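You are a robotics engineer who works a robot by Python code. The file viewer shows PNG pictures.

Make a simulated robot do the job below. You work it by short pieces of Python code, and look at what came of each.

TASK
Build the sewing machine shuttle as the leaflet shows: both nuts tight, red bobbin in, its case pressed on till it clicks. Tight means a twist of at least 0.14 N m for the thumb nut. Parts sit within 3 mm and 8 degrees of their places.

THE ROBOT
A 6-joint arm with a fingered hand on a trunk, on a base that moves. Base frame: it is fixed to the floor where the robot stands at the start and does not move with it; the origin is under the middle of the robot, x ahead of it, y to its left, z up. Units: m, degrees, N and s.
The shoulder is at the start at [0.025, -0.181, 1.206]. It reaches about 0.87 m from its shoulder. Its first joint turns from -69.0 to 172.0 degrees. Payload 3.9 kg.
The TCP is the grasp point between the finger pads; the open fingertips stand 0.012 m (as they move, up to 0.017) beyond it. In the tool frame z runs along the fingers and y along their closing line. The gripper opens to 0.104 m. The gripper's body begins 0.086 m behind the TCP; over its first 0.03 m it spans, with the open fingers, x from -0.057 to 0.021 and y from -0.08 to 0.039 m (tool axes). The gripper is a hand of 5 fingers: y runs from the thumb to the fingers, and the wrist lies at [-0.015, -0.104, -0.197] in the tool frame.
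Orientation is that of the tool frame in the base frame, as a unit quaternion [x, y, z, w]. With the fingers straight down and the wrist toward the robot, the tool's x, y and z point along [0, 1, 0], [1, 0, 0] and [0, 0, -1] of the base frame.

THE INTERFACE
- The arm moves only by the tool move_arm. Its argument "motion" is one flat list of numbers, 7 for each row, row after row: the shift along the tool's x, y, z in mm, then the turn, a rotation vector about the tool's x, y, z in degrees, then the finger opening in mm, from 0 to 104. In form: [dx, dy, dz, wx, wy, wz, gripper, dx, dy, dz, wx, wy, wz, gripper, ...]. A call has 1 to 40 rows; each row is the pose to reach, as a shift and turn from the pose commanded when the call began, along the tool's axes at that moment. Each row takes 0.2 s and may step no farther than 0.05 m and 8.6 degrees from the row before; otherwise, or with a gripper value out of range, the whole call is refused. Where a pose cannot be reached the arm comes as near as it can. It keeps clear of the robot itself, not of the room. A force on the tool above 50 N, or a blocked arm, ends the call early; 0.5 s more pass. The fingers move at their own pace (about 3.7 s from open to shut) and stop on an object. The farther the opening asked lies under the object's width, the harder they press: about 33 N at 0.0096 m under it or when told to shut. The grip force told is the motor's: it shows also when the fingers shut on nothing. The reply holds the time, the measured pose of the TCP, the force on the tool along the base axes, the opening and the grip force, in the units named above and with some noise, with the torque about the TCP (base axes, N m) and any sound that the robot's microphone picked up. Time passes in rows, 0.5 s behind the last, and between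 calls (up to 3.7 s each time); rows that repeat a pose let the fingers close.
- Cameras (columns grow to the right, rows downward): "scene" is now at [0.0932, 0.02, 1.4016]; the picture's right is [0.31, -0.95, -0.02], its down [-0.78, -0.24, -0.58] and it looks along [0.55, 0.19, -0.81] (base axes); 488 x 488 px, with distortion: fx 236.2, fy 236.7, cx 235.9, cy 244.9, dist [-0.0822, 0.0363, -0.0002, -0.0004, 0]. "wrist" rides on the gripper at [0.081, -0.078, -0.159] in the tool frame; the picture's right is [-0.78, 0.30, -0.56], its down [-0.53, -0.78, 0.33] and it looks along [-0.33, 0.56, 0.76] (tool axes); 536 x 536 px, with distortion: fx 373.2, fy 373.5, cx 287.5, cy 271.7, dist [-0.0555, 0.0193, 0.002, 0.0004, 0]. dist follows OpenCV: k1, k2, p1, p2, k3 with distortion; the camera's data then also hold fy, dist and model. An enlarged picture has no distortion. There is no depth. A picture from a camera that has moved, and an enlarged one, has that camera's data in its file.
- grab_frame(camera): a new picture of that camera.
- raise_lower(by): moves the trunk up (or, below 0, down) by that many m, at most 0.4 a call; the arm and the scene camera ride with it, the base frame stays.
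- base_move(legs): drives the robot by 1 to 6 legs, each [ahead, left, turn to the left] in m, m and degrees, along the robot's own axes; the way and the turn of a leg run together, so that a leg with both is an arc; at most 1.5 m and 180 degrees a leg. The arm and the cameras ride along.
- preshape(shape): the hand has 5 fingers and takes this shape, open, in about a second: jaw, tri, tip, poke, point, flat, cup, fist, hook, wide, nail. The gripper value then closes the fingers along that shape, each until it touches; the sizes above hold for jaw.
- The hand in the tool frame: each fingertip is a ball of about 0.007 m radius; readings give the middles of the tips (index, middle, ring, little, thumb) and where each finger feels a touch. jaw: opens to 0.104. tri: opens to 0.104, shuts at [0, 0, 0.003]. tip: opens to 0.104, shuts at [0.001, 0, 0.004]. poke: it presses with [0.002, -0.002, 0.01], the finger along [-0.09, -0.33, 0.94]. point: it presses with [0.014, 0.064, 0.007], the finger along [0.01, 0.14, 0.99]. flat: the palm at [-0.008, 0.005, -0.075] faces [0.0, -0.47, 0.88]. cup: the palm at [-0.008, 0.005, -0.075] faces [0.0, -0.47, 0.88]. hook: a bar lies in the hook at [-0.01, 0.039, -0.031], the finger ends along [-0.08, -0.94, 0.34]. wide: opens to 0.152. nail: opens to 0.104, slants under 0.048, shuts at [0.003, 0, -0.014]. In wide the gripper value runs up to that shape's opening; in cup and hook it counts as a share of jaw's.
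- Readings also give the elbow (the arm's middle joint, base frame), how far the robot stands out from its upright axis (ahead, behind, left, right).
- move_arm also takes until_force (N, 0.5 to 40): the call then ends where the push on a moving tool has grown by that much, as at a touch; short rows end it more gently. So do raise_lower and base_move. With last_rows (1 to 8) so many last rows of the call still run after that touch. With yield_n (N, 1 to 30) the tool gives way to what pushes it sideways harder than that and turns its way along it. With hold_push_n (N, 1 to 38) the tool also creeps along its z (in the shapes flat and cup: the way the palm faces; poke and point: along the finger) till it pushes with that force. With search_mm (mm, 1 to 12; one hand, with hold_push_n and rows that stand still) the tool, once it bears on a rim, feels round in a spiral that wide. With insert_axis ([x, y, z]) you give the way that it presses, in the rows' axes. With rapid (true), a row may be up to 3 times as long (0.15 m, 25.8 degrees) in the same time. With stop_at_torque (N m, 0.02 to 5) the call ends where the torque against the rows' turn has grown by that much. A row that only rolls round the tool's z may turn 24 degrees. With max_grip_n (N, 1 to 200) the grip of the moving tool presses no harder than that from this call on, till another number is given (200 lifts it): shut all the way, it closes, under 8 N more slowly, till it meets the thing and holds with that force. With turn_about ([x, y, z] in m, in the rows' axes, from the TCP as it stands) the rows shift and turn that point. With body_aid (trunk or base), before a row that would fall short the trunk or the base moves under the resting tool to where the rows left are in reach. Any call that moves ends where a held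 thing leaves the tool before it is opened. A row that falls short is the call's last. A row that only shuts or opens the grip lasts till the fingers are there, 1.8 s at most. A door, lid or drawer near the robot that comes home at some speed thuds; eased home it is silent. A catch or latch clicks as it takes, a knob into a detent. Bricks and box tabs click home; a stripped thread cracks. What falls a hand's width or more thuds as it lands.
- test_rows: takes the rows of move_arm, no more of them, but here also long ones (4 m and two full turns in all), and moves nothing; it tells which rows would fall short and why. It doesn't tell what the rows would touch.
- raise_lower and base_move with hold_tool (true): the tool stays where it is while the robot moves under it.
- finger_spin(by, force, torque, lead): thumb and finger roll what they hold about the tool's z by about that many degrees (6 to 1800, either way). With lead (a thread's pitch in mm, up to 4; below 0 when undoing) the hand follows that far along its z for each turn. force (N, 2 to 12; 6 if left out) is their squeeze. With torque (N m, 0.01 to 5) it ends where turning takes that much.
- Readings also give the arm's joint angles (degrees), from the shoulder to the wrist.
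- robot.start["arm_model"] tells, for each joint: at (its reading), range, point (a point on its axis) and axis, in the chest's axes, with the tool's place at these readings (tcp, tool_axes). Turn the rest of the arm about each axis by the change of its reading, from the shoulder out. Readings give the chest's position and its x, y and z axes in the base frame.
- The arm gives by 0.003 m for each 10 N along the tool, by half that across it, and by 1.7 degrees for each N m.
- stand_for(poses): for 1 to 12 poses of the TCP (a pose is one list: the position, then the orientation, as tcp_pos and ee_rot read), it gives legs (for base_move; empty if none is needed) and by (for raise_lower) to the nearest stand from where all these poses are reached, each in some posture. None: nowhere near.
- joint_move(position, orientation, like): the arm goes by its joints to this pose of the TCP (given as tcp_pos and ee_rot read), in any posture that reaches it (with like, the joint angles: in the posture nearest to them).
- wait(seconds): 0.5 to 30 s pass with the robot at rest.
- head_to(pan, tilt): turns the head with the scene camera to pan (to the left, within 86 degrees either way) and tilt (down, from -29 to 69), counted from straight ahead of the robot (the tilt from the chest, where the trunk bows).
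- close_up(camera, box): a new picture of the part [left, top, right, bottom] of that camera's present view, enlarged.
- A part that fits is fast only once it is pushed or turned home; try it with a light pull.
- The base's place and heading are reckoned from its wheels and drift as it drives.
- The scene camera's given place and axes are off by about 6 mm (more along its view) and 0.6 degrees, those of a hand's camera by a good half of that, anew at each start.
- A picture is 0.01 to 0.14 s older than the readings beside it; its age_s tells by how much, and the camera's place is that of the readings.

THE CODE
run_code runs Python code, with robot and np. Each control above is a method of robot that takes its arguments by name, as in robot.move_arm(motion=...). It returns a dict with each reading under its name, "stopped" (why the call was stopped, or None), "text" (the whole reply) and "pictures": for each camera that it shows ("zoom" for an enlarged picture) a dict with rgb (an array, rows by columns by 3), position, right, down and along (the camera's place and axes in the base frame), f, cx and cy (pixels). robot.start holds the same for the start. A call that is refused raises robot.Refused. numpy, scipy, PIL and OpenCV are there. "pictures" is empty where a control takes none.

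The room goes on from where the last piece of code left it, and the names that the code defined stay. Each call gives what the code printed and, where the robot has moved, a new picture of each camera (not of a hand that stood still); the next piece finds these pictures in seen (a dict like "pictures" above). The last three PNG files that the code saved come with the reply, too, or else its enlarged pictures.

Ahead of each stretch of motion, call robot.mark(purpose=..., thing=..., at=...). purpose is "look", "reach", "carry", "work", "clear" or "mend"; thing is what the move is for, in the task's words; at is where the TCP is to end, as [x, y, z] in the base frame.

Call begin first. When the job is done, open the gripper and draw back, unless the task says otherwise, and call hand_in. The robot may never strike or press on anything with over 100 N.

Request:
begin()

```text
The code runs in /workdir/runs/start0.
t: 0.0
tcp_pos: [0.3863, -0.2297, 1.065]
ee_rot: [0.707, 0.707, 0.0, 0.0]
wrist_force: [0.4, 0.2, 1.1]
torque: [-0.02, 0.0, 0.01]
grip_width: 0.1038
gripper_force: 0.1
shape: jaw
fingertips: [[0.0065, 0.0582, 0.0028], [-0.0109, 0.0592, 0.0036], [-0.0277, 0.0584, 0.0003], [-0.0431, 0.0566, -0.0186], [0.0006, -0.0593, 0.0013]]
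joint angles: [39.1, 47.8, 0.0, 132.1, -124.8, 115.9, -146.7]
elbow: [0.1781, -0.425, 1.0447]
trunk travel left (down, up): [-0.312, 0.145]
robot x, y, heading: [-0.0035, 0.0016, 0.1]
stands out: [0.461, 0.284, 0.284, 0.51]
chest position: [-0.014, -0.0034, 1.208]
chest axes: [[0.9983, 0.0002, -0.0579], [0.0, 1.0, 0.0031], [0.0579, -0.0031, 0.9983]]
head pan, tilt: [17.9, 51.5]
at 0 s; pictures: scene, wrist
```

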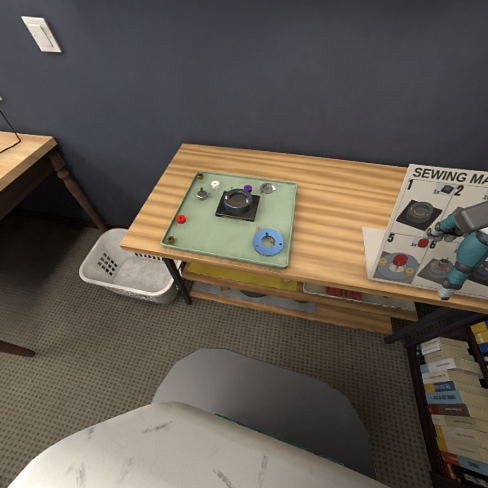

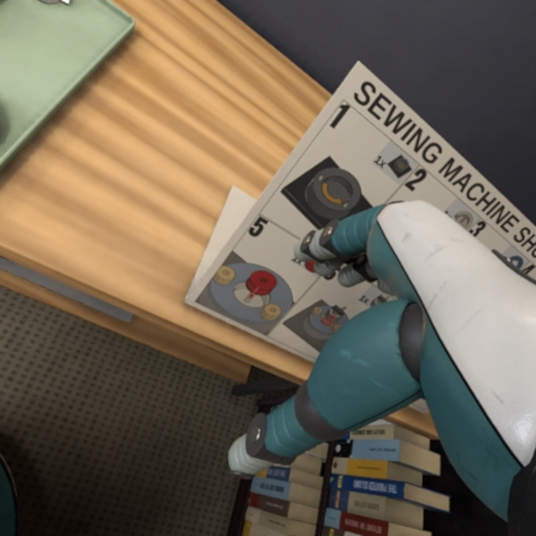

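```python
print(robot.start.keys())
print(robot.start['arm_model'])
for k,p in robot.start['pictures'].items():
    print(k,{a:b for a,b in p.items() if a!='rgb'})
r=robot.close_up(camera='scene',box=[150,150,310,290])
print(r['text'])
print({a:b for a,b in r['pictures']['zoom'].items() if a!='rgb'}, r['pictures']['zoom']['rgb'].shape)
r=robot.close_up(camera='scene',box=[350,155,488,305])
r=robot.close_up(camera='wrist',box=[176,50,536,410])
```

```text
dict_keys(['stopped', 'text', 't', 'tcp_pos', 'ee_rot', 'wrist_force', 'torque', 'grip_width', 'gripper_force', 'shape', 'fingertips', 'joint angles', 'elbow', 'trunk travel left (down, up)', 'robot x, y, heading', 'stands out', 'chest position', 'chest axes', 'head pan, tilt', 'pictures', 'arm_model'])
{'at': [39.1, 47.75, 0.0, 132.07, -124.81, 115.88, -146.71], 'range': [[-66.0, 170.0], [-23.0, 147.0], [0.0, 0.0], [2.0, 144.0], [-164.0, 164.0], [-115.0, 115.0], [-172.0, 172.0]], 'point': [[0.0389, -0.1078, 0.0014], [0.0388, -0.1775, 0.0016], [0.081, -0.2512, -0.05], [0.2024, -0.423, -0.1513], [0.2556, -0.3911, -0.071], [0.2898, -0.2369, 0.075], [0.3254, -0.2372, 0.0331]], 'axis': [[-0.0002, -1.0, 0.0031], [-0.7755, -0.0018, -0.6313], [0.0, 0.0, 0.0], [-0.4675, -0.6704, 0.5762], [0.2914, 0.4985, 0.8165], [-0.4184, 0.834, -0.3598], [0.6468, -0.0046, -0.7627]], 'slides': [False, False, False, False, False, False, False], 'tcp': [0.4055, -0.223, -0.116], 'tool_axes': [[0.0002, 1.0, -0.0058], [0.9983, 0.0001, 0.0576], [0.0576, -0.0058, -0.9983]]}
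scene {'position': array([0.0932, 0.02  , 1.4016]), 'right': array([ 0.3062, -0.9518, -0.0207]), 'down': array([-0.7796, -0.2382, -0.5792]), 'along': array([ 0.5463,  0.1935, -0.8149]), 'f': 236.2, 'cx': 235.9, 'cy': 244.9, 'fy': 236.7, 'dist': array([-0.0822,  0.0363, -0.0002, -0.0004,  0.    ]), 'model': 'radial', 'age_s': 0.029}
wrist {'position': array([ 0.3071, -0.1477,  1.2227]), 'right': array([ 0.2965, -0.7762,  0.5564]), 'down': array([-0.7774, -0.5346, -0.3316]), 'along': array([ 0.5549, -0.3341, -0.7619]), 'f': 373.2, 'cx': 287.5, 'cy': 271.7, 'fy': 373.5, 'dist': array([-0.0555,  0.0193,  0.002 ,  0.0004,  0.    ]), 'model': 'radial', 'age_s': 0.033}
2.99 times; it has an f, cx and cy of its own
{'position': array([0.0932, 0.02  , 1.4016]), 'right': array([ 0.3062, -0.9518, -0.0207]), 'down': array([-0.7796, -0.2382, -0.5792]), 'along': array([ 0.5463,  0.1935, -0.8149]), 'f': 705.8, 'cx': 262.0, 'cy': 320.3, 'age_s': 0.029} (488, 488, 3)
at 0 s; pictures: 002_zoom.png, 003_zoom.png, 004_zoom.png
```

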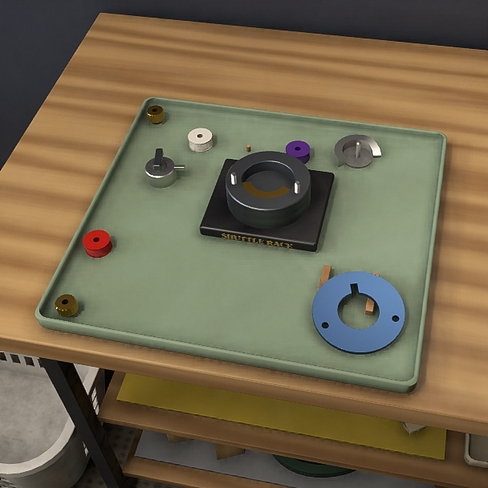

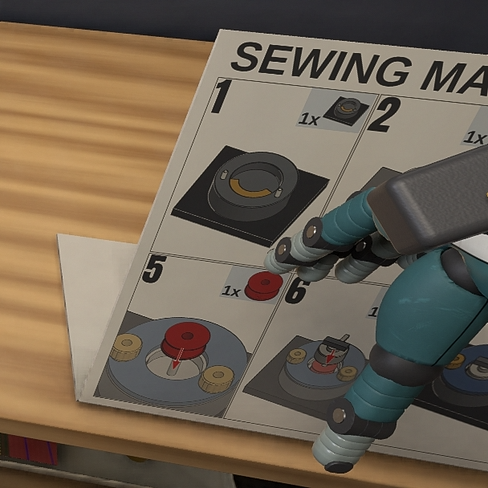

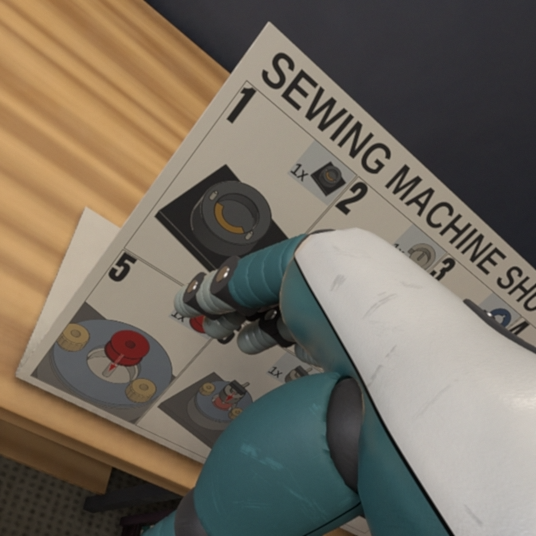

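```python
import cv2, os
from PIL import Image
def zoom(cam, box, name=None, scale=2):
    r=robot.close_up(camera=cam,box=[float(b) for b in box])
    p=r['pictures']['zoom']
    if name:
        Image.fromarray(p['rgb']).resize((int(p['rgb'].shape[1]*scale),int(p['rgb'].shape[0]*scale)),Image.BICUBIC).save(name)
    return p
z1=zoom('scene',[185,160,265,240],'a1.png')
z2=zoom('scene',[225,165,305,245],'a2.png')
z3=zoom('scene',[225,200,305,280],'a3.png')
```

```text
at 0 s; pictures: a1.png, a2.png, a3.png
```

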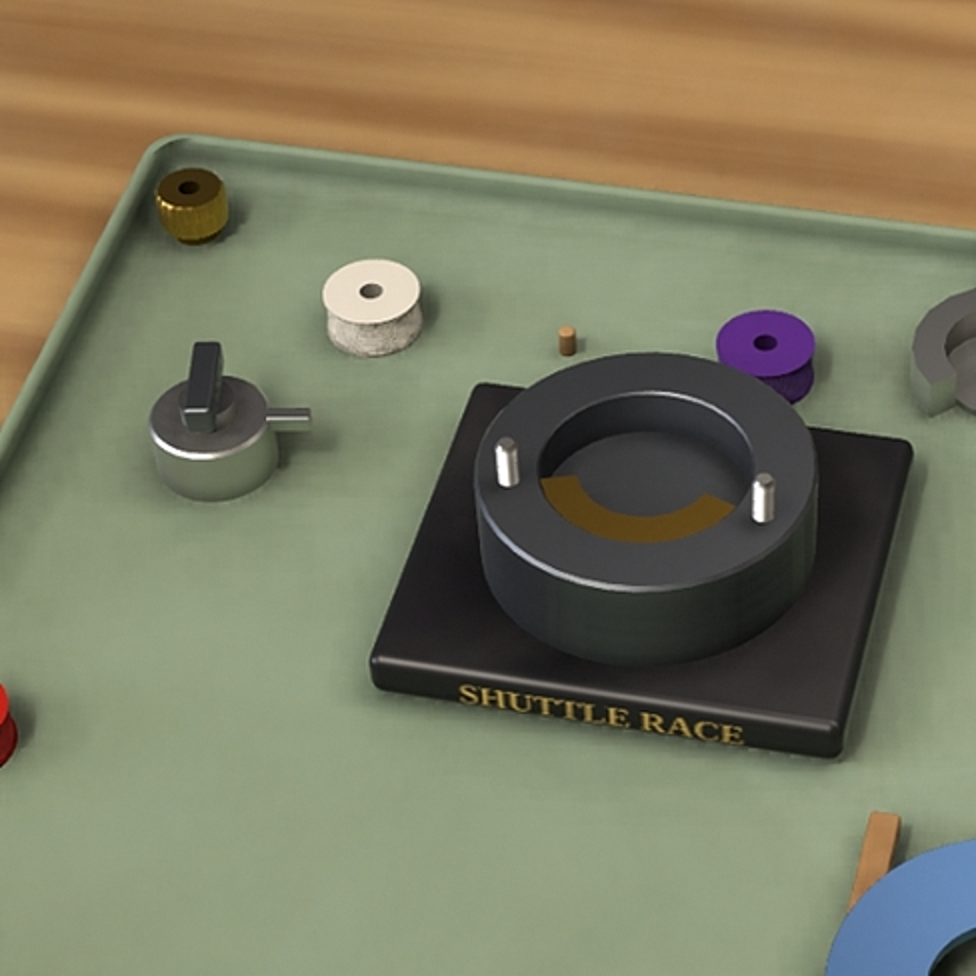

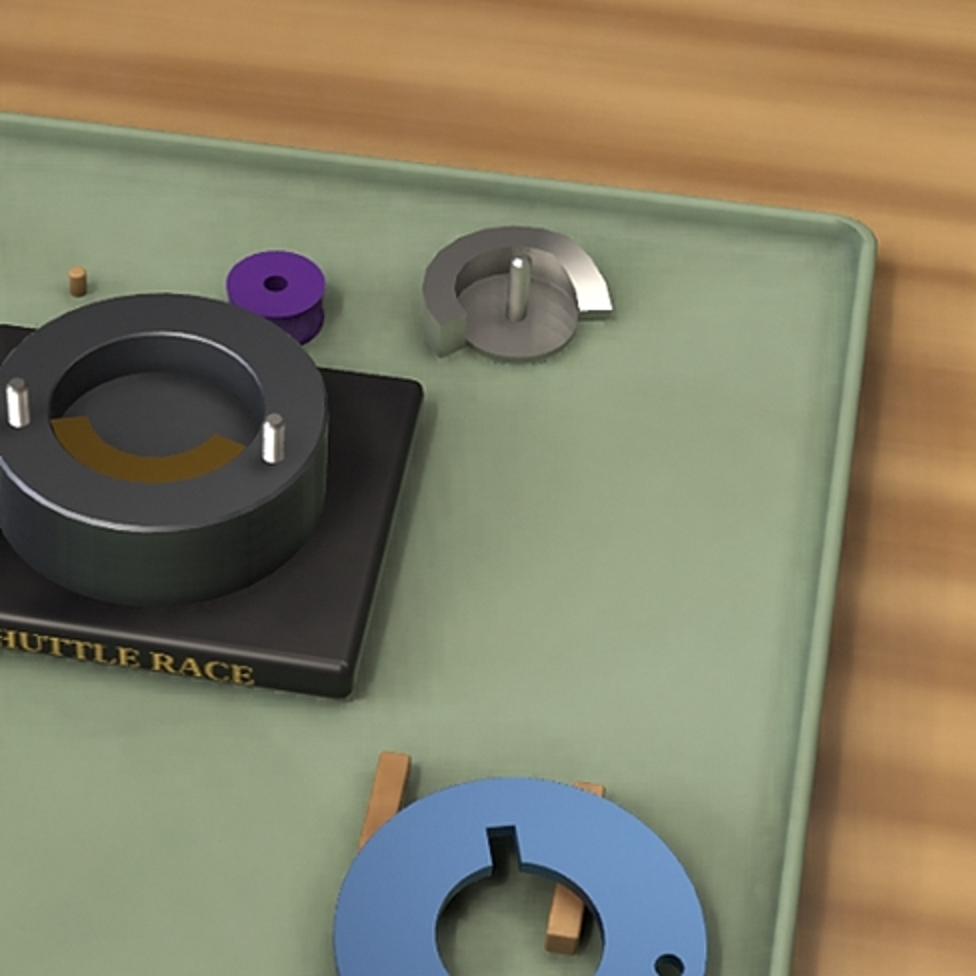

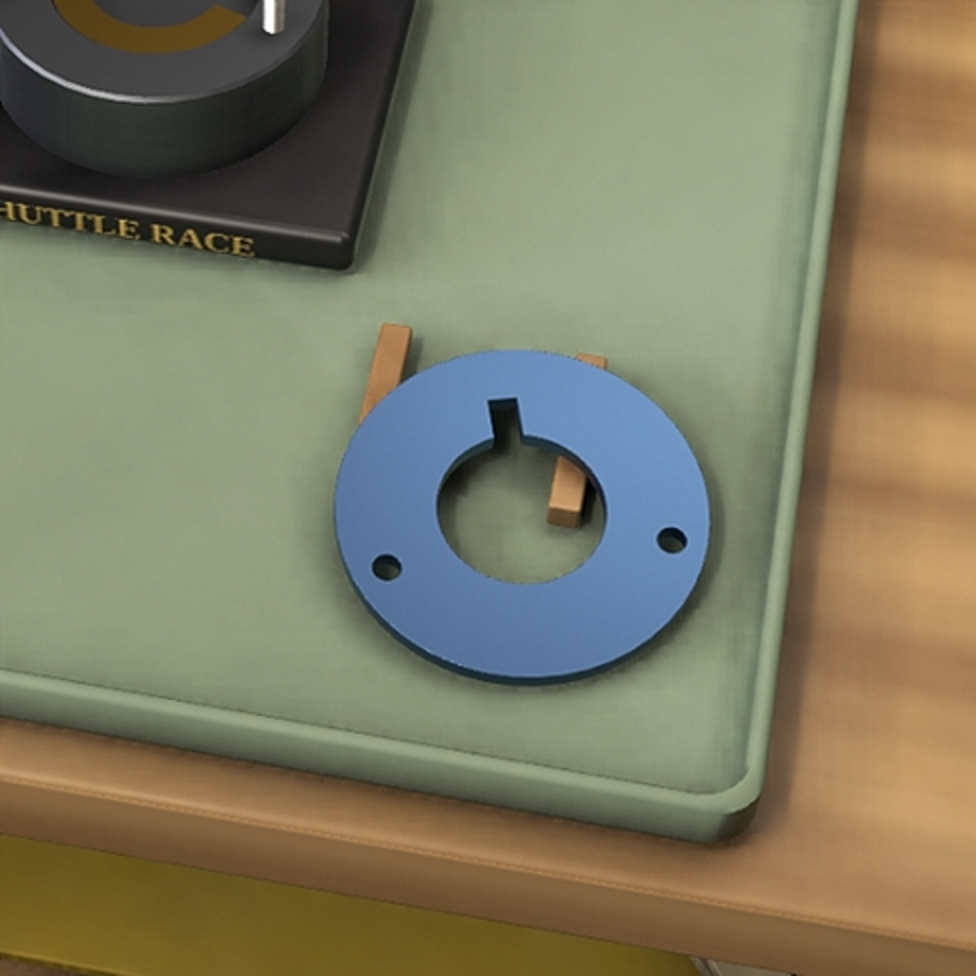

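```python
from scipy.spatial.transform import Rotation as Rot
np.set_printoptions(precision=4,suppress=True,linewidth=160)
def ray(p,u,v):
    if 'dist' in p and p['dist'] is not None and np.any(p['dist']):
        K=np.array([[p['f'],0,p['cx']],[0,p.get('fy',p['f']),p['cy']],[0,0,1]])
        xy=cv2.undistortPointsIter(np.array([[[u,v]]],float),K,np.array(p['dist'],float),None,None,(cv2.TERM_CRITERIA_COUNT,50,1e-9))[0,0]
    else:
        xy=np.array([(u-p['cx'])/p['f'],(v-p['cy'])/p.get('fy',p['f'])])
    d=xy[0]*p['right']+xy[1]*p['down']+p['along']
    return np.array(p['position']),d/np.linalg.norm(d)
def proj(p,X):
    X=np.atleast_2d(X)-p['position']
    x=X@p['right']/(X@p['along']); y=X@p['down']/(X@p['along'])
    if 'dist' in p and p['dist'] is not None and np.any(p['dist']):
        k1,k2,p1,p2,k3=p['dist']; r2=x*x+y*y; f=1+k1*r2+k2*r2*r2+k3*r2**3
        x,y=x*f+2*p1*x*y+p2*(r2+2*x*x), y*f+p1*(r2+2*y*y)+2*p2*x*y
    return np.squeeze(np.stack([p['f']*x+p['cx'],p.get('fy',p['f'])*y+p['cy']],-1))
def onz(p,u,v,z):
    o,d=ray(p,u,v); return o+d*(z-o[2])/d[2]
def tri(obs):
    A=np.zeros((3,3));b=np.zeros(3);rs=[ray(*o) for o in obs]
    for o,d in rs:
        M=np.eye(3)-np.outer(d,d);A+=M;b+=M@o
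    X=np.linalg.solve(A,b)
    return X,[round(float(np.linalg.norm(np.cross(X-o,d)))*1000,2) for o,d in rs]
S0=robot.start['pictures']['scene'];W0=robot.start['pictures']['wrist']
for s,w in [((297,184),(133,22)),((410,164),(358,61)),((368,278),(185,303)),((362,227),(233,186))]:
    print(tri([(S0,*s),(W0,*w)]))
zw=zoom('wrist',[0,0,180,180],'a1.png')
z4=zoom('scene',[150,180,230,260],'a2.png')
```

```text
(array([0.762 , 0.0253, 0.8605]), [0.63, 0.63])
(array([ 0.6082, -0.1991,  1.0944]), [3.57, 3.57])
(array([ 0.4687, -0.2153,  0.8446]), [2.37, 2.37])
(array([ 0.633 , -0.1939,  0.8586]), [1.56, 1.56])
at 0 s; pictures: a1.png, a2.png
```

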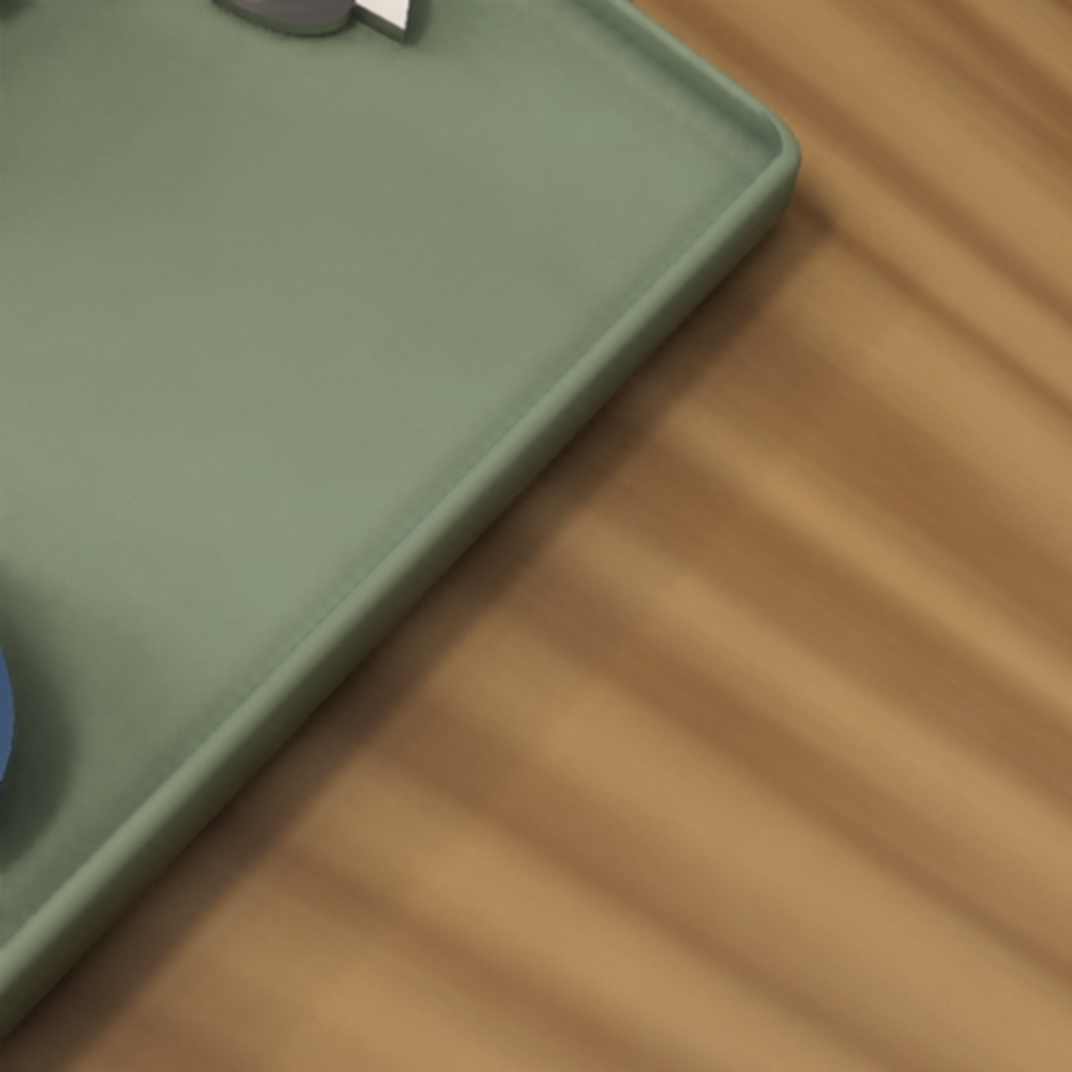

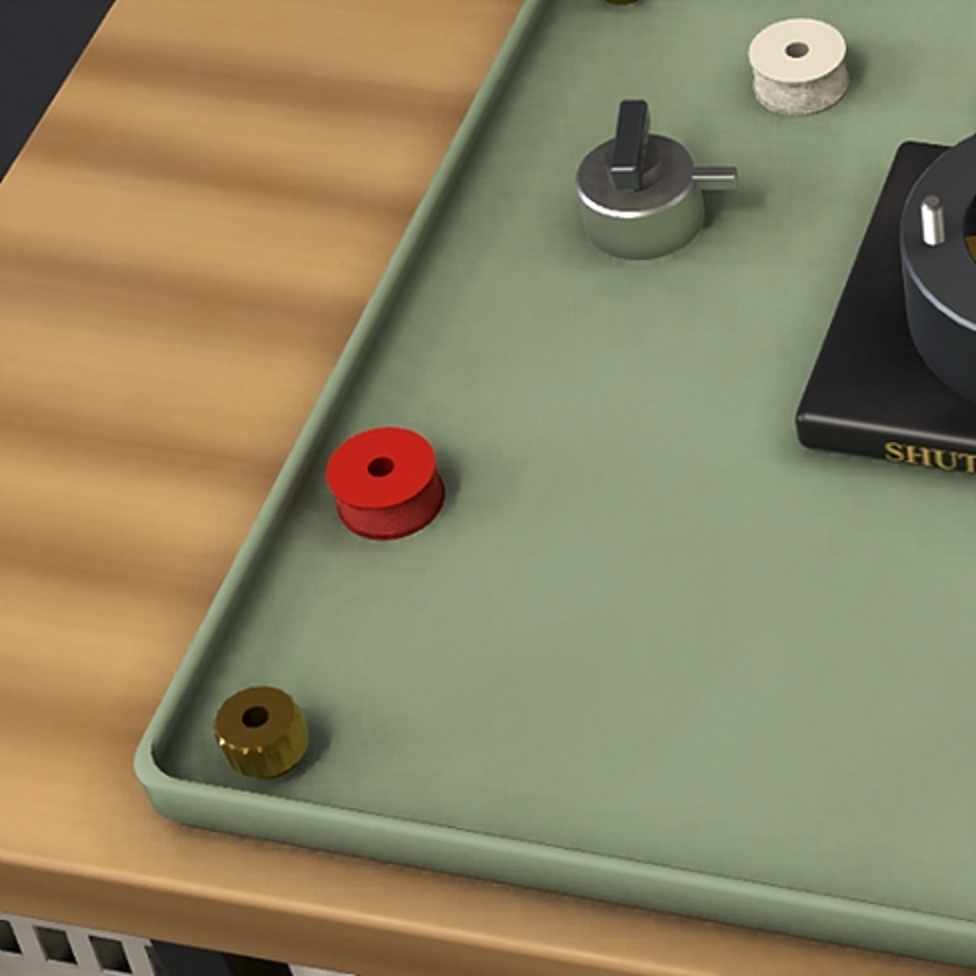

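```python
def Z(p,u,v,z,s=2): return onz(p,(u+.5)/s-.5,(v+.5)/s-.5,z)
def o2(p,u,v,s=2): return (p,(u+.5)/s-.5,(v+.5)/s-.5)
print(tri([o2(z2,611,310),o2(zw,405,29)]))
T=0.852
est=dict(race=Z(z1,646,470,T+.04),sL=Z(z1,505,440,T+.055),sR=Z(z1,765,476,T+.055),hook=Z(z2,519,315,T+.003),ring=Z(z3,521,510,T+.012),
 nut1=Z(z4,256,716,T+.014),nut2=Z(z1,189,187,T+.014),red=Z(z4,380,466,T+.012),case=Z(z4,636,178,T+.018),
 c1=Z(z4,140,775,T+.012),c2=Z(z1,160,138,T+.012),c3=Z(z2,870,222,T+.012),c4=Z(z3,752,805,T+.012))
for k,v in est.items(): print(k,v)
print('table',onz(S0,121,246,.85),onz(S0,182,144,.85),onz(S0,400,296,.85))
print('ring d',np.linalg.norm(Z(z3,335,510,T+.012)-Z(z3,710,520,T+.012)),np.linalg.norm(Z(z3,436,510,T+.012)-Z(z3,608,510,T+.012)))
print('holes',Z(z3,386,567,T+.012),Z(z3,672,540,T+.012),Z(z3,502,400,T+.012))
print('nut d',np.linalg.norm(Z(z4,214,716,T+.012)-Z(z4,300,716,T+.012)))
print('bob d',np.linalg.norm(Z(z4,326,467,T+.012)-Z(z4,436,467,T+.012)))
print('case d',np.linalg.norm(Z(z4,577,178,T+.012)-Z(z4,695,178,T+.012)))
def Rdown(yaw):
    # yaw=0: tool x=[0,1,0], y=[1,0,0]; yaw about base z
    return Rot.from_euler('z',yaw,degrees=True)*Rot.from_matrix(np.array([[0,1,0],[1,0,0],[0,0,-1.]]).T)
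for yaw in [-30,0,30,60,90]:
    poses=[list(est[k])+list(Rdown(yaw).as_quat()) for k in ['race','hook','ring','nut1','nut2','red','case']]
    try:
        r=robot.stand_for(poses=[[float(x) for x in p] for p in poses]); print(yaw,r['text'])
    except Exception as e: print(yaw,e)
```

```text
(array([0.7321, 0.0927, 0.8429]), [0.21, 0.21])
race [0.6055 0.1894 0.892 ]
sL [0.5906 0.2216 0.907 ]
sR [0.5969 0.1555 0.907 ]
hook [0.7085 0.1154 0.855 ]
ring [0.4904 0.0646 0.864 ]
nut1 [0.4183 0.3341 0.866 ]
nut2 [0.7068 0.363  0.866 ]
red [0.5009 0.3416 0.864 ]
case [0.6125 0.3166 0.87  ]
c1 [0.3957 0.3535 0.864 ]
c2 [0.7279 0.3817 0.864 ]
c3 [0.7644 0.0275 0.864 ]
c4 [ 0.428  -0.0012  0.864 ]
table [0.3603 0.4733 0.85  ] [0.896  0.5311 0.85  ] [ 0.4337 -0.2938  0.85  ]
ring d 0.08661138454877366 0.0398376815155392
holes [0.4656 0.0903 0.864 ] [0.4922 0.0294 0.864 ] [0.5208 0.0764 0.864 ]
nut d 0.020703763456089826
bob d 0.028241616518921667
case d 0.03275082429574764
-30 legs: [[0.075, 0.45, 0.0], [0.0, 0.0, 15.0]]
by: 0.1
0 legs: [[0.0, 0.075, 0.0], [0.0, 0.0, 60.0]]
by: 0.1
30 legs: [[0.15, 0.45, 0.0]]
by: 0.1
60 legs: [[0.075, 0.375, 0.0]]
by: 0.0
90 legs: [[0.15, 0.0, 0.0], [0.0, 0.0, 60.0]]
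by: 0.1
at 0 s; pictures: scene, wrist
```

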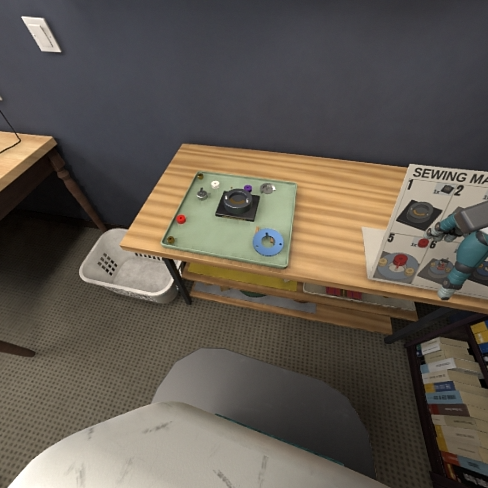

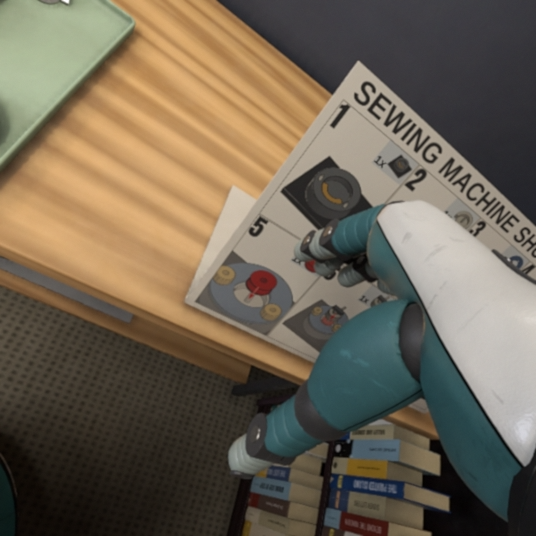

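```python
from scipy.optimize import least_squares
AM=robot.start['arm_model']
q0=np.array(AM['at']);RNG=np.array(AM['range']);PT=np.array(AM['point']);AX=np.array(AM['axis'])
TA=np.array(AM['tool_axes']).T
IDX=[0,1,3,4,5,6]
def rod(a,t):
    K=np.array([[0,-a[2],a[1]],[a[2],0,-a[0]],[-a[1],a[0],0]]);return np.eye(3)+np.sin(t)*K+(1-np.cos(t))*K@K
def fk(q,pts=False):
    R=np.eye(3);t=np.zeros(3);P=[]
    for i in IDX:
        P.append(R@PT[i]+t)
        Ri=rod(AX[i]/np.linalg.norm(AX[i]),np.radians(q[i]-q0[i]))
        t=t+R@(PT[i]-Ri@PT[i]);R=R@Ri
    if pts: return np.array(P)
    return R@np.array(AM['tcp'])+t,R@TA
CP=np.array(robot.start['chest position']);CA=np.array(robot.start['chest axes']).T
p,R=fk(q0);print(CP+CA@p,CA@R)
def ik(pos,Rm,base=(0,0,0),dz=0,seed=None):
    Rb=Rot.from_euler('z',base[2],degrees=True).as_matrix()
    cp=np.array([base[0],base[1],dz])+Rb@CP;ca=Rb@CA
    pt=ca.T@(np.array(pos)-cp);Rt=ca.T@Rm
    def f(x):
        q=np.zeros(7);q[IDX]=x;p,R=fk(q)
        return np.r_[(p-pt)*1000,Rot.from_matrix(R@Rt.T).as_rotvec()*200]
    s=(q0 if seed is None else seed)[IDX]
    s=np.clip(s,RNG[IDX,0]+1,RNG[IDX,1]-1)
    r=least_squares(f,s,bounds=(RNG[IDX,0],RNG[IDX,1]),max_nfev=40)
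    q=np.zeros(7);q[IDX]=r.x
    return q,np.linalg.norm(r.fun)
import time
t=time.time()
for base,dz in [((0.05,0.375,5),0),((0.05,0.375,5),0.1),((0.04,0.45,0),0.05)]:
  print(base,dz)
  for k in ['race','hook','ring','nut1','nut2','red','case']:
    ok=[]
    for yaw in range(-60,181,15):
        q,e=ik(est[k],Rdown(yaw).as_matrix(),base,dz)
        if e<1: ok.append(yaw)
    q,e=ik(est[k],Rdown(30).as_matrix(),base,dz)
    print('  ',k,ok,q.round(0))
print(time.time()-t)
print('basket',onz(S0,178,292,.25),onz(S0,80,272,.25),onz(S0,155,296,.25),'leg',onz(S0,190,303,0),onz(S0,388,340,0))
print('base',[onz(S0,u,v,.3) for u,v in [(155,395),(200,350),(270,365),(345,398),(372,455)]])
```

```text
[ 0.3841 -0.226   1.068 ] [[-0.0001  0.9999 -0.0003]
 [ 1.      0.0001 -0.0027]
 [-0.0027 -0.0003 -1.    ]]
(0.05, 0.375, 5) 0
   race [0] [  19.   36.    0.  109. -141.   77. -172.]
   hook [] [  26.   31.    0.   89. -153.   65. -172.]
   ring [-45, -30, -15, 0, 15, 45, 60, 75, 90, 105] [ -39.  113.    0.  105.  -93.    7. -172.]
   nut1 [] [  -1.   23.    0.  136. -146.   88. -172.]
   nut2 [] [  40.    3.    0.   76. -164.   76. -172.]
   red [] [  11.   16.    0.  123. -150.   89. -172.]
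   case [] [  25.   12.    0.  104. -157.   85. -172.]
(0.05, 0.375, 5) 0.1
   race [] [  11.   29.    0.  103. -152.   66. -172.]
   hook [] [  23.   23.    0.   78. -164.   53. -172.]
   ring [-30, -15, 0] [ -19.   66.    0.  108. -132.   34. -172.]
   nut1 [] [ -12.   19.    0.  127. -154.   72. -172.]
   nut2 [] [  36.    2.    0.   65. -164.   62. -172.]
   red [] [   2.   10.    0.  114. -160.   75. -172.]
   case [] [  18.    8.    0.   94. -164.   71. -172.]
(0.04, 0.45, 0) 0.05
   race [] [  15.   35.    0.  104. -146.   67. -172.]
   hook [] [  29.   24.    0.   77. -164.   55. -172.]
   ring [-45, -30, -15, 30, 45, 60] [ -59.  135.    0.   85. -131.  -21. -119.]
   nut1 [] [  -8.   33.    0.  131. -144.   72. -172.]
   nut2 [] [  39.    4.    0.   70. -164.   68. -172.]
   red [] [   5.   21.    0.  118. -150.   78. -172.]
   case [] [  22.   12.    0.   98. -160.   76. -172.]
9.180500507354736
basket [0.4841 0.4936 0.25  ] [0.4188 1.0972 0.25  ] [0.4255 0.6011 0.25  ] leg [0.5243 0.4914 0.    ] [ 0.6504 -0.6911  0.    ]
base [array([0.0242, 0.3672, 0.3   ]), array([0.2439, 0.2591, 0.3   ]), array([ 0.2778, -0.0494,  0.3   ]), array([ 0.2458, -0.3655,  0.3   ]), array([ 0.0974, -0.467 ,  0.3   ])]
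at 0 s; pictures: none, as the robot has not moved
```

```python
qf=q0.copy();qf[4]+=180;qf[5]=-100;qf[6]+=180
def ikall(pos,Rm,base=(0,0,0),dz=0,n=30):
    rng=np.random.default_rng(0);out=[]
    for i in range(n):
        s=rng.uniform(RNG[:,0],RNG[:,1]);q,e=ik(pos,Rm,base,dz,s)
        if e<1 and not any(np.abs(q-o).max()<2 for o in out): out.append(q)
    return out
for yaw in [0,30,60,90]:
    print(yaw,[q.round(0) for q in ikall(est['race'],Rdown(yaw).as_matrix(),(0.05,0.375,5),0)])
for base,dz in [((0.05,0.375,5),0),((0.05,0.375,5),0.1),((0.06,0.25,5),0.05),((0.06,0.2,20),0.05)]:
  print(base,dz)
  for k in ['race','hook','ring','nut1','nut2','red','case']:
    ok=[]
    for yaw in range(-60,181,15):
        q,e=ik(est[k],Rdown(yaw).as_matrix(),base,dz,qf)
        if e<1: ok.append(yaw)
    q,e=ik(est[k],Rdown(30).as_matrix(),base,dz,qf)
    print('  ',k,ok,q.round(0))
```

```text
0 [array([  27.,   24.,    0.,  103., -159.,   89., -171.]), array([ 27.,  -1.,   0., 107.,  -4., -93.,   4.])]
30 [array([  29.,   29.,    0.,   92., -136.,   83.,  159.]), array([ 28.,  11.,   0., 106.,  25., -96., -16.])]
60 [array([  36.,   28.,    0.,   77., -123.,   91.,  125.]), array([  34.,   17.,    0.,   98.,   48., -101.,  -40.])]
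90 [array([  46.,   24.,    0.,   60., -123.,  106.,   93.]), array([  44.,   16.,    0.,   82.,   56., -114.,  -67.])]
(0.05, 0.375, 5) 0
   race [-60, -45, -30, -15, 0, 15, 30, 45, 60, 75, 90] [ 28.  11.   0. 106.  25. -96. -16.]
   hook [-60, -45, -30, -15, 0, 15, 30, 45, 60] [ 44.  17.   0.  70.  32. -79. -29.]
   ring [-60, -45, -30, -15, 0, 15, 30, 45, 60, 75, 90, 105] [-13.  67.   0. 124.  58. -52.   8.]
   nut1 [] [   3.  -23.    0.  135.    3. -104.  -31.]
   nut2 [-15, 0, 15, 30, 45, 60, 75] [ 46. -14.   0.  69.   1. -77. -19.]
   red [60, 75] [ 15. -23.   0. 119.  -3. -98. -29.]
   case [0, 15, 30, 45, 60, 75, 90] [ 30. -14.   0.  99.   1. -91. -22.]
(0.05, 0.375, 5) 0.1
   race [-60, -45, -30, -15, 0, 15, 30, 45, 60, 75, 90, 105, 120, 135] [ 21.   9.   0.  97.  24. -80. -22.]
   hook [-60, -45, -30, -15, 0, 15, 30, 45] [ 43.  15.   0.  54.  33. -64. -38.]
   ring [-60, -45, -30, -15, 0, 15, 30, 45, 60, 75, 90, 105] [ -8.  43.   0. 112.  49. -59. -12.]
   nut1 [60, 75, 90] [ -7. -23.   0. 123.   3. -82. -36.]
   nut2 [-45, -30, -15, 0, 15, 30, 45, 60] [ 43. -12.   0.  55.   3. -60. -21.]
   red [45, 60, 75, 90, 105] [  6. -23.   0. 109.  -4. -78. -31.]
   case [-15, 0, 15, 30, 45, 60, 75, 90, 105, 120] [ 24. -12.   0.  88.   3. -75. -24.]
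(0.06, 0.25, 5) 0.05
   race [15, 30, 45, 60, 75, 90, 105, 165] [ 25. -14.   0. 100.   1. -88. -24.]
   hook [-60, -45, -30, -15, 0, 15, 30, 45, 60, 75] [ 39.   1.   0.  71.  16. -74. -25.]
   ring [-60, -45, -30, -15, 0, 15, 30, 45, 60, 75, 90] [  1.  13.   0. 126.  25. -86. -14.]
   nut1 [] [  0. -23.   0. 120.  18. -92. -31.]
   nut2 [45, 60] [ 51. -23.   0.  45.  -6. -59. -11.]
   red [] [ 15. -23.   0. 103.  11. -88. -27.]
   case [60, 75, 90, 105, 120] [ 30. -23.   0.  83.  -2. -79. -22.]
(0.06, 0.2, 20) 0.05
   race [-60, -45, -30, -15, 0, 15, 30, 45, 60, 75, 90, 105] [ 19.  -3.   0. 110.   3. -89.  -9.]
   hook [-60, -45, -30, -15, 0, 15, 30, 45, 60, 75, 90, 105] [ 28.  14.   0.  86.  20. -75. -11.]
   ring [-60, -45, -30, -15, 0, 15, 30, 45, 60, 75, 90, 105, 120] [-16.  29.   0. 134.  22. -74.  11.]
   nut1 [] [  1. -23.   0. 121.   6. -89. -19.]
   nut2 [-30, -15, 0, 15, 30, 45, 60, 75] [ 44. -16.   0.  59. -11. -64.  -2.]
   red [90, 105] [ 14. -23.   0. 106.  -3. -85. -15.]
   case [30, 45, 60, 75, 90, 105, 120, 135, 150] [ 25. -21.   0.  91. -15. -76. -10.]
at 0 s; pictures: none, as the robot has not moved
```

```python
qa=np.array([20,25,0,100,-150,85,-150.])
def yawrange(pos,base,dz,seed,step=15):
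    ok=[]
    for yaw in range(-135,136,step):
        q,e=ik(pos,Rdown(yaw).as_matrix(),base,dz,seed)
        if e<1 and np.sign(q[5])==np.sign(seed[5]): ok.append(yaw)
    return ok
for base,dz in [((0.075,0.45,15),0.0),((0.075,0.55,5),0.0),((0.075,0.55,5),0.1),((0.075,0.65,0),0.0)]:
  print(base,dz)
  for k in ['race','hook','ring','nut1','nut2','red','case']:
    a=yawrange(est[k],base,dz,qa);b=yawrange(est[k],base,dz,qf)
    print('  ',k,'A',a,'B',b)
for yaw in [-90,-60,-30,0]:
    print(yaw,[q.round(0) for q in ikall(est['race'],Rdown(yaw).as_matrix(),(0.075,0.55,5),0)])
    print(' case',yaw,[q.round(0) for q in ikall(est['case'],Rdown(yaw).as_matrix(),(0.075,0.55,5),0)])
```

```text
(0.075, 0.45, 15) 0.0
   race A [-45, -30, -15, 0, 15] B [-60, -45, -30, -15, 0, 15, 30, 45, 60, 75, 90, 105]
   hook A [-30, -15] B [-120, -105, -90, -75, -60, -45, -30, -15, 0, 15, 30, 45, 60, 75]
   ring A [-90, -75] B [120, 135]
   nut1 A [30, 45] B [90, 105, 120]
   nut2 A [] B [-105, -90, -75, -60, -45, -30, -15, 0, 15, 30, 45, 60, 75, 90, 105, 120]
   red A [0, 15, 30] B [-15, 0, 15, 30, 45, 60, 75, 90, 105]
   case A [0, 15] B [-75, -60, -45, -30, -15, 0, 15, 30, 45, 60, 75, 90, 105]
(0.075, 0.55, 5) 0.0
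   race A [-45, -30, -15] B [-90, -75, -60, -45, -30, -15, 0, 15, 30, 45, 60, 75, 90]
   hook A [-30] B [-90, -75, -60, -45, -30, -15, 0, 15, 30]
   ring A [-105, -90, -75, -60] B [-90, -75, 60, 75, 90]
   nut1 A [-15, 0, 15, 30] B [-90, -30, -15, 30, 75, 90, 105]
   nut2 A [] B [-105, -90, -75, -60, -45, -30, -15, 0, 15, 30, 45, 60, 75, 90]
   red A [-15, 0, 15] B [-90, -75, -60, -45, -30, -15, 0, 15, 30, 45, 60, 75, 90]
   case A [-15, 0] B [-90, -75, -60, -45, -30, -15, 0, 15, 30, 45, 60, 75, 90]
(0.075, 0.55, 5) 0.1
   race A [-30, -15] B [-135, -120, -105, -90, -75, -60, -45, -30, -15, 0, 15, 30, 45, 60, 75, 90, 105]
   hook A [-30] B [-75, -60, -45, -30, -15, 0, 15]
   ring A [-75, -60, -45, -30, -15] B [-120, -105, -90, -75, -60, -45, -30, -15, 0, 15, 30, 45, 60, 75, 90, 105]
   nut1 A [0, 15] B [-105, -90, -75, -60, -45, -30, -15, 0, 15, 30, 45, 60, 75, 90, 105]
   nut2 A [] B [-90, -75, -60, -45, -30, -15, 0, 15, 30, 45, 60, 75]
   red A [0] B [-105, -90, -75, -60, -45, -30, -15, 0, 15, 30, 45, 60, 75, 90, 105]
   case A [] B [-135, -120, -105, -90, -75, -60, -45, -30, -15, 0, 15, 30, 45, 60, 75, 90, 105, 120, 135]
(0.075, 0.65, 0) 0.0
   race A [-45, -30] B [-135, -120, -105, -90, -75, -60, -45, -30, -15, 0, 15, 30, 45, 60, 75]
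   hook A [] B [-60, -45, -30, -15, 0]
   ring A [-90, -75, -60, -45] B [-120, -105, -90, -75, -60, -45, 15, 30, 45, 60]
   nut1 A [-45, -30, -15] B [-75, -60, -45, -30, -15, 75, 90, 105]
   nut2 A [] B [-105, -90, -75, -60, -45, -30, -15, 0, 15, 30, 45, 60]
   red A [-30, -15, 0] B [-90, -75, -60, -45, -30, -15, 0, 15, 30, 45, 60, 75, 90]
   case A [-15] B [-105, -90, -75, -60, -45, -30, -15, 0, 15, 30, 45, 60, 75, 90, 120]
-90 [array([  36.,   11.,    0.,   83.,  -31., -112.,   76.])]
 case -90 [array([  36.,   -7.,    0.,   78.,  -46., -111.,   82.])]
-60 [array([  27.,   15.,    0.,   98.,  -18., -102.,   54.]), array([-50., 146.,   0., 112.,  59., -45., 149.])]
 case -60 [array([ 28.,  -7.,   0.,  93., -40., -98.,  54.]), array([  28.,   13.,    0.,  106.,  158.,  110., -130.])]
-30 [array([  20.,   50.,    0.,  100., -152.,   85., -141.]), array([ 20.,  26.,   0., 107.,   5., -93.,  36.]), array([-47., 129.,   0., 113.,  32., -38., 129.]), array([ -48.,  146.,    0.,   95., -115.,   23.,  -70.])]
 case -30 [array([ 23.,  -1.,   0., 104., -22., -92.,  28.])]
0 [array([ 14.,  41.,   0., 109.,  34., -80.,  17.]), array([-44., 118.,   0., 107.,  22., -18., 102.])]
 case 0 [array([  21.,   34.,    0.,  103., -151.,   82., -168.]), array([ 20.,  10.,   0., 110.,   6., -90.,   7.]), array([-54., 144.,   0., 109.,   0., -24., 148.])]
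at 0 s; pictures: none, as the robot has not moved
```

```python
robot.mark(purpose='look',thing='leaflet',at=[0.386,-0.23,1.065])
r=robot.head_to(pan=-40,tilt=38)
print(r['text'])
```

```text
t: 1.7
tcp_pos: [0.3864, -0.2293, 1.0653]
ee_rot: [0.707, 0.707, 0.0, -0.001]
wrist_force: [0.3, 0.8, 0.2]
torque: [-0.02, 0.02, -0.02]
grip_width: 0.1038
gripper_force: 0.1
shape: jaw
fingertips: [[0.0065, 0.0582, 0.0028], [-0.0109, 0.0592, 0.0036], [-0.0277, 0.0584, 0.0003], [-0.0431, 0.0566, -0.0186], [0.0006, -0.0593, 0.0013]]
joint angles: [39.2, 47.6, 0.0, 132.0, -124.8, 116.0, -146.7]
elbow: [0.1781, -0.425, 1.0447]
trunk travel left (down, up): [-0.312, 0.145]
robot x, y, heading: [-0.0035, 0.0016, 0.1]
stands out: [0.462, 0.284, 0.284, 0.509]
chest position: [-0.014, -0.0034, 1.208]
chest axes: [[0.9983, 0.0002, -0.0579], [0.0, 1.0, 0.0031], [0.0579, -0.0031, 0.9983]]
head pan, tilt: [-40.0, 37.9]
at 2 s; pictures: scene, wrist
```

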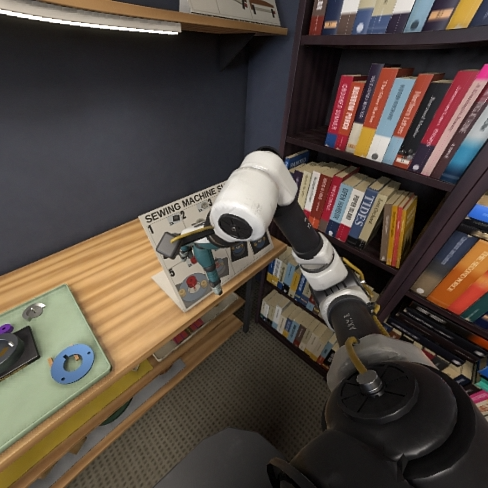

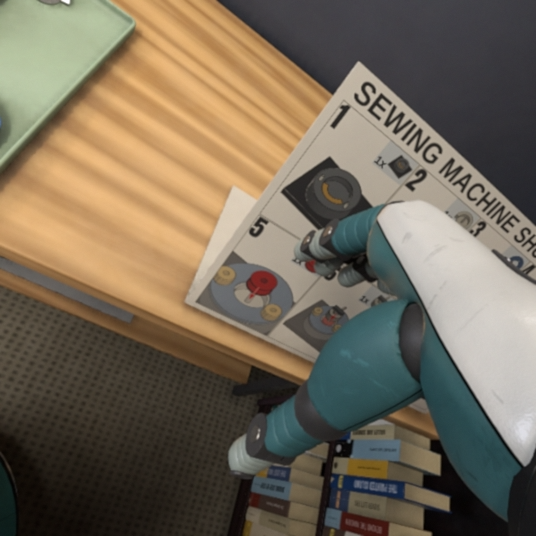

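```python
S1=seen['scene']
y1=zoom('scene',[20,325,100,405],'a1.png')
y2=zoom('scene',[0,290,80,370],'a2.png')
for u,v in [(180,30),(0,8),(287,33)]:
    o,d=ray(S1,u,v);print(o,d,o+d*(0.75-o[0])/d[0])
print('leaflet br',onz(S1,274,245,.85),'wall corner',onz(S1,0,275,.85))
for tgt,yaw in [((0.5,0.05,1.08),30),((0.52,0.08,1.05),45),((0.45,0.0,1.1),30)]:
    q,e=ik(tgt,Rdown(yaw).as_matrix(),(0,0,0),0.1,qf)
    print(tgt,yaw,q.round(0),e)
    P=(CA@fk(q,True).T).T+CP
    print(proj(S1,P).round(0).tolist())
    for s in np.linspace(0,1,9):
        p,R=fk(q0+(q-q0)*s);print('   ',CP+CA@p+[0,0,.1],(CA@R)[:,2])
```

```text
[ 0.0886 -0.0629  1.4219] [ 0.8677 -0.4951  0.0445] [ 0.75   -0.4403  1.4558]
[ 0.0886 -0.0629  1.4219] [ 0.9959 -0.0765  0.0485] [ 0.75   -0.1137  1.4541]
[ 0.0886 -0.0629  1.4219] [ 0.6513 -0.7572  0.0495] [ 0.75   -0.8318  1.4721]
leaflet br [ 0.4993 -0.6206  0.85  ] wall corner [0.9379 0.1903 0.85  ]
(0.5, 0.05, 1.08) 30 [  40.  -23.    0.  101.   11. -111.  -17.] 79.53267344502866
[[365.0, 570.0], [407.0, 451.0], [163.0, 411.0], [130.0, 356.0], [114.0, 231.0], [101.0, 249.0]]
    [ 0.3841 -0.226   1.168 ] [-0.0003 -0.0027 -1.    ]
    [ 0.3985 -0.0869  1.2496] [ 0.0522  0.6657 -0.7444]
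    [ 0.3724 -0.0359  1.3981] [-0.1537  0.9877 -0.0292]
    [ 0.3697 -0.1116  1.5305] [-0.2959  0.6169  0.7292]
    [ 0.4345 -0.2513  1.5575] [-0.096  -0.1894  0.9772]
    [ 0.5464 -0.3379  1.4549] [ 0.355  -0.7746  0.5234]
    [ 0.6324 -0.2959  1.283 ] [ 0.6469 -0.709  -0.2806]
    [ 0.6271 -0.1497  1.1375] [ 0.4526 -0.186  -0.8721]
    [0.5267 0.0038 1.0775] [-0.1354  0.218  -0.9665]
(0.52, 0.08, 1.05) 45 [  42.  -23.    0.   90.   17. -104.  -28.] 70.19231598941148
[[365.0, 570.0], [407.0, 451.0], [160.0, 406.0], [123.0, 354.0], [98.0, 241.0], [86.0, 259.0]]
    [ 0.3841 -0.226   1.168 ] [-0.0003 -0.0027 -1.    ]
    [ 0.401  -0.0909  1.2473] [ 0.034   0.6577 -0.7525]
    [ 0.384  -0.0422  1.3933] [-0.1599  0.9859 -0.0489]
    [ 0.3946 -0.1168  1.5233] [-0.2739  0.643   0.7152]
    [ 0.472  -0.2523  1.5459] [-0.0536 -0.1377  0.989 ]
    [ 0.5908 -0.3316  1.4354] [ 0.4003 -0.7256  0.5596]
    [ 0.675  -0.2791  1.2544] [ 0.6835 -0.6876 -0.245 ]
    [ 0.6597 -0.1212  1.1036] [ 0.4751 -0.1925 -0.8586]
    [0.5458 0.0412 1.046 ] [-0.127   0.1933 -0.9728]
(0.45, 0.0, 1.1) 30 [  32.  -23.    0.  120.    9. -115.  -20.] 69.69849162904818
[[365.0, 570.0], [407.0, 451.0], [176.0, 436.0], [152.0, 377.0], [151.0, 244.0], [135.0, 259.0]]
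    [ 0.3841 -0.226   1.168 ] [-0.0003 -0.0027 -1.    ]
    [ 0.3881 -0.0803  1.2459] [ 0.0568  0.6568 -0.7518]
    [ 0.345  -0.0244  1.3915] [-0.1737  0.9834 -0.053 ]
    [ 0.324  -0.099   1.5244] [-0.3519  0.6218  0.6996]
    [ 0.3742 -0.2425  1.5562] [-0.175  -0.1823  0.9675]
    [ 0.4779 -0.339   1.4613] [ 0.2861 -0.7833  0.5519]
    [ 0.5641 -0.3116  1.2963] [ 0.6301 -0.7431 -0.2251]
    [ 0.5667 -0.1806  1.1524] [ 0.5147 -0.2232 -0.8277]
    [ 0.4779 -0.0377  1.0866] [-0.0124  0.2271 -0.9737]
at 2 s; pictures: a1.png, a2.png
```

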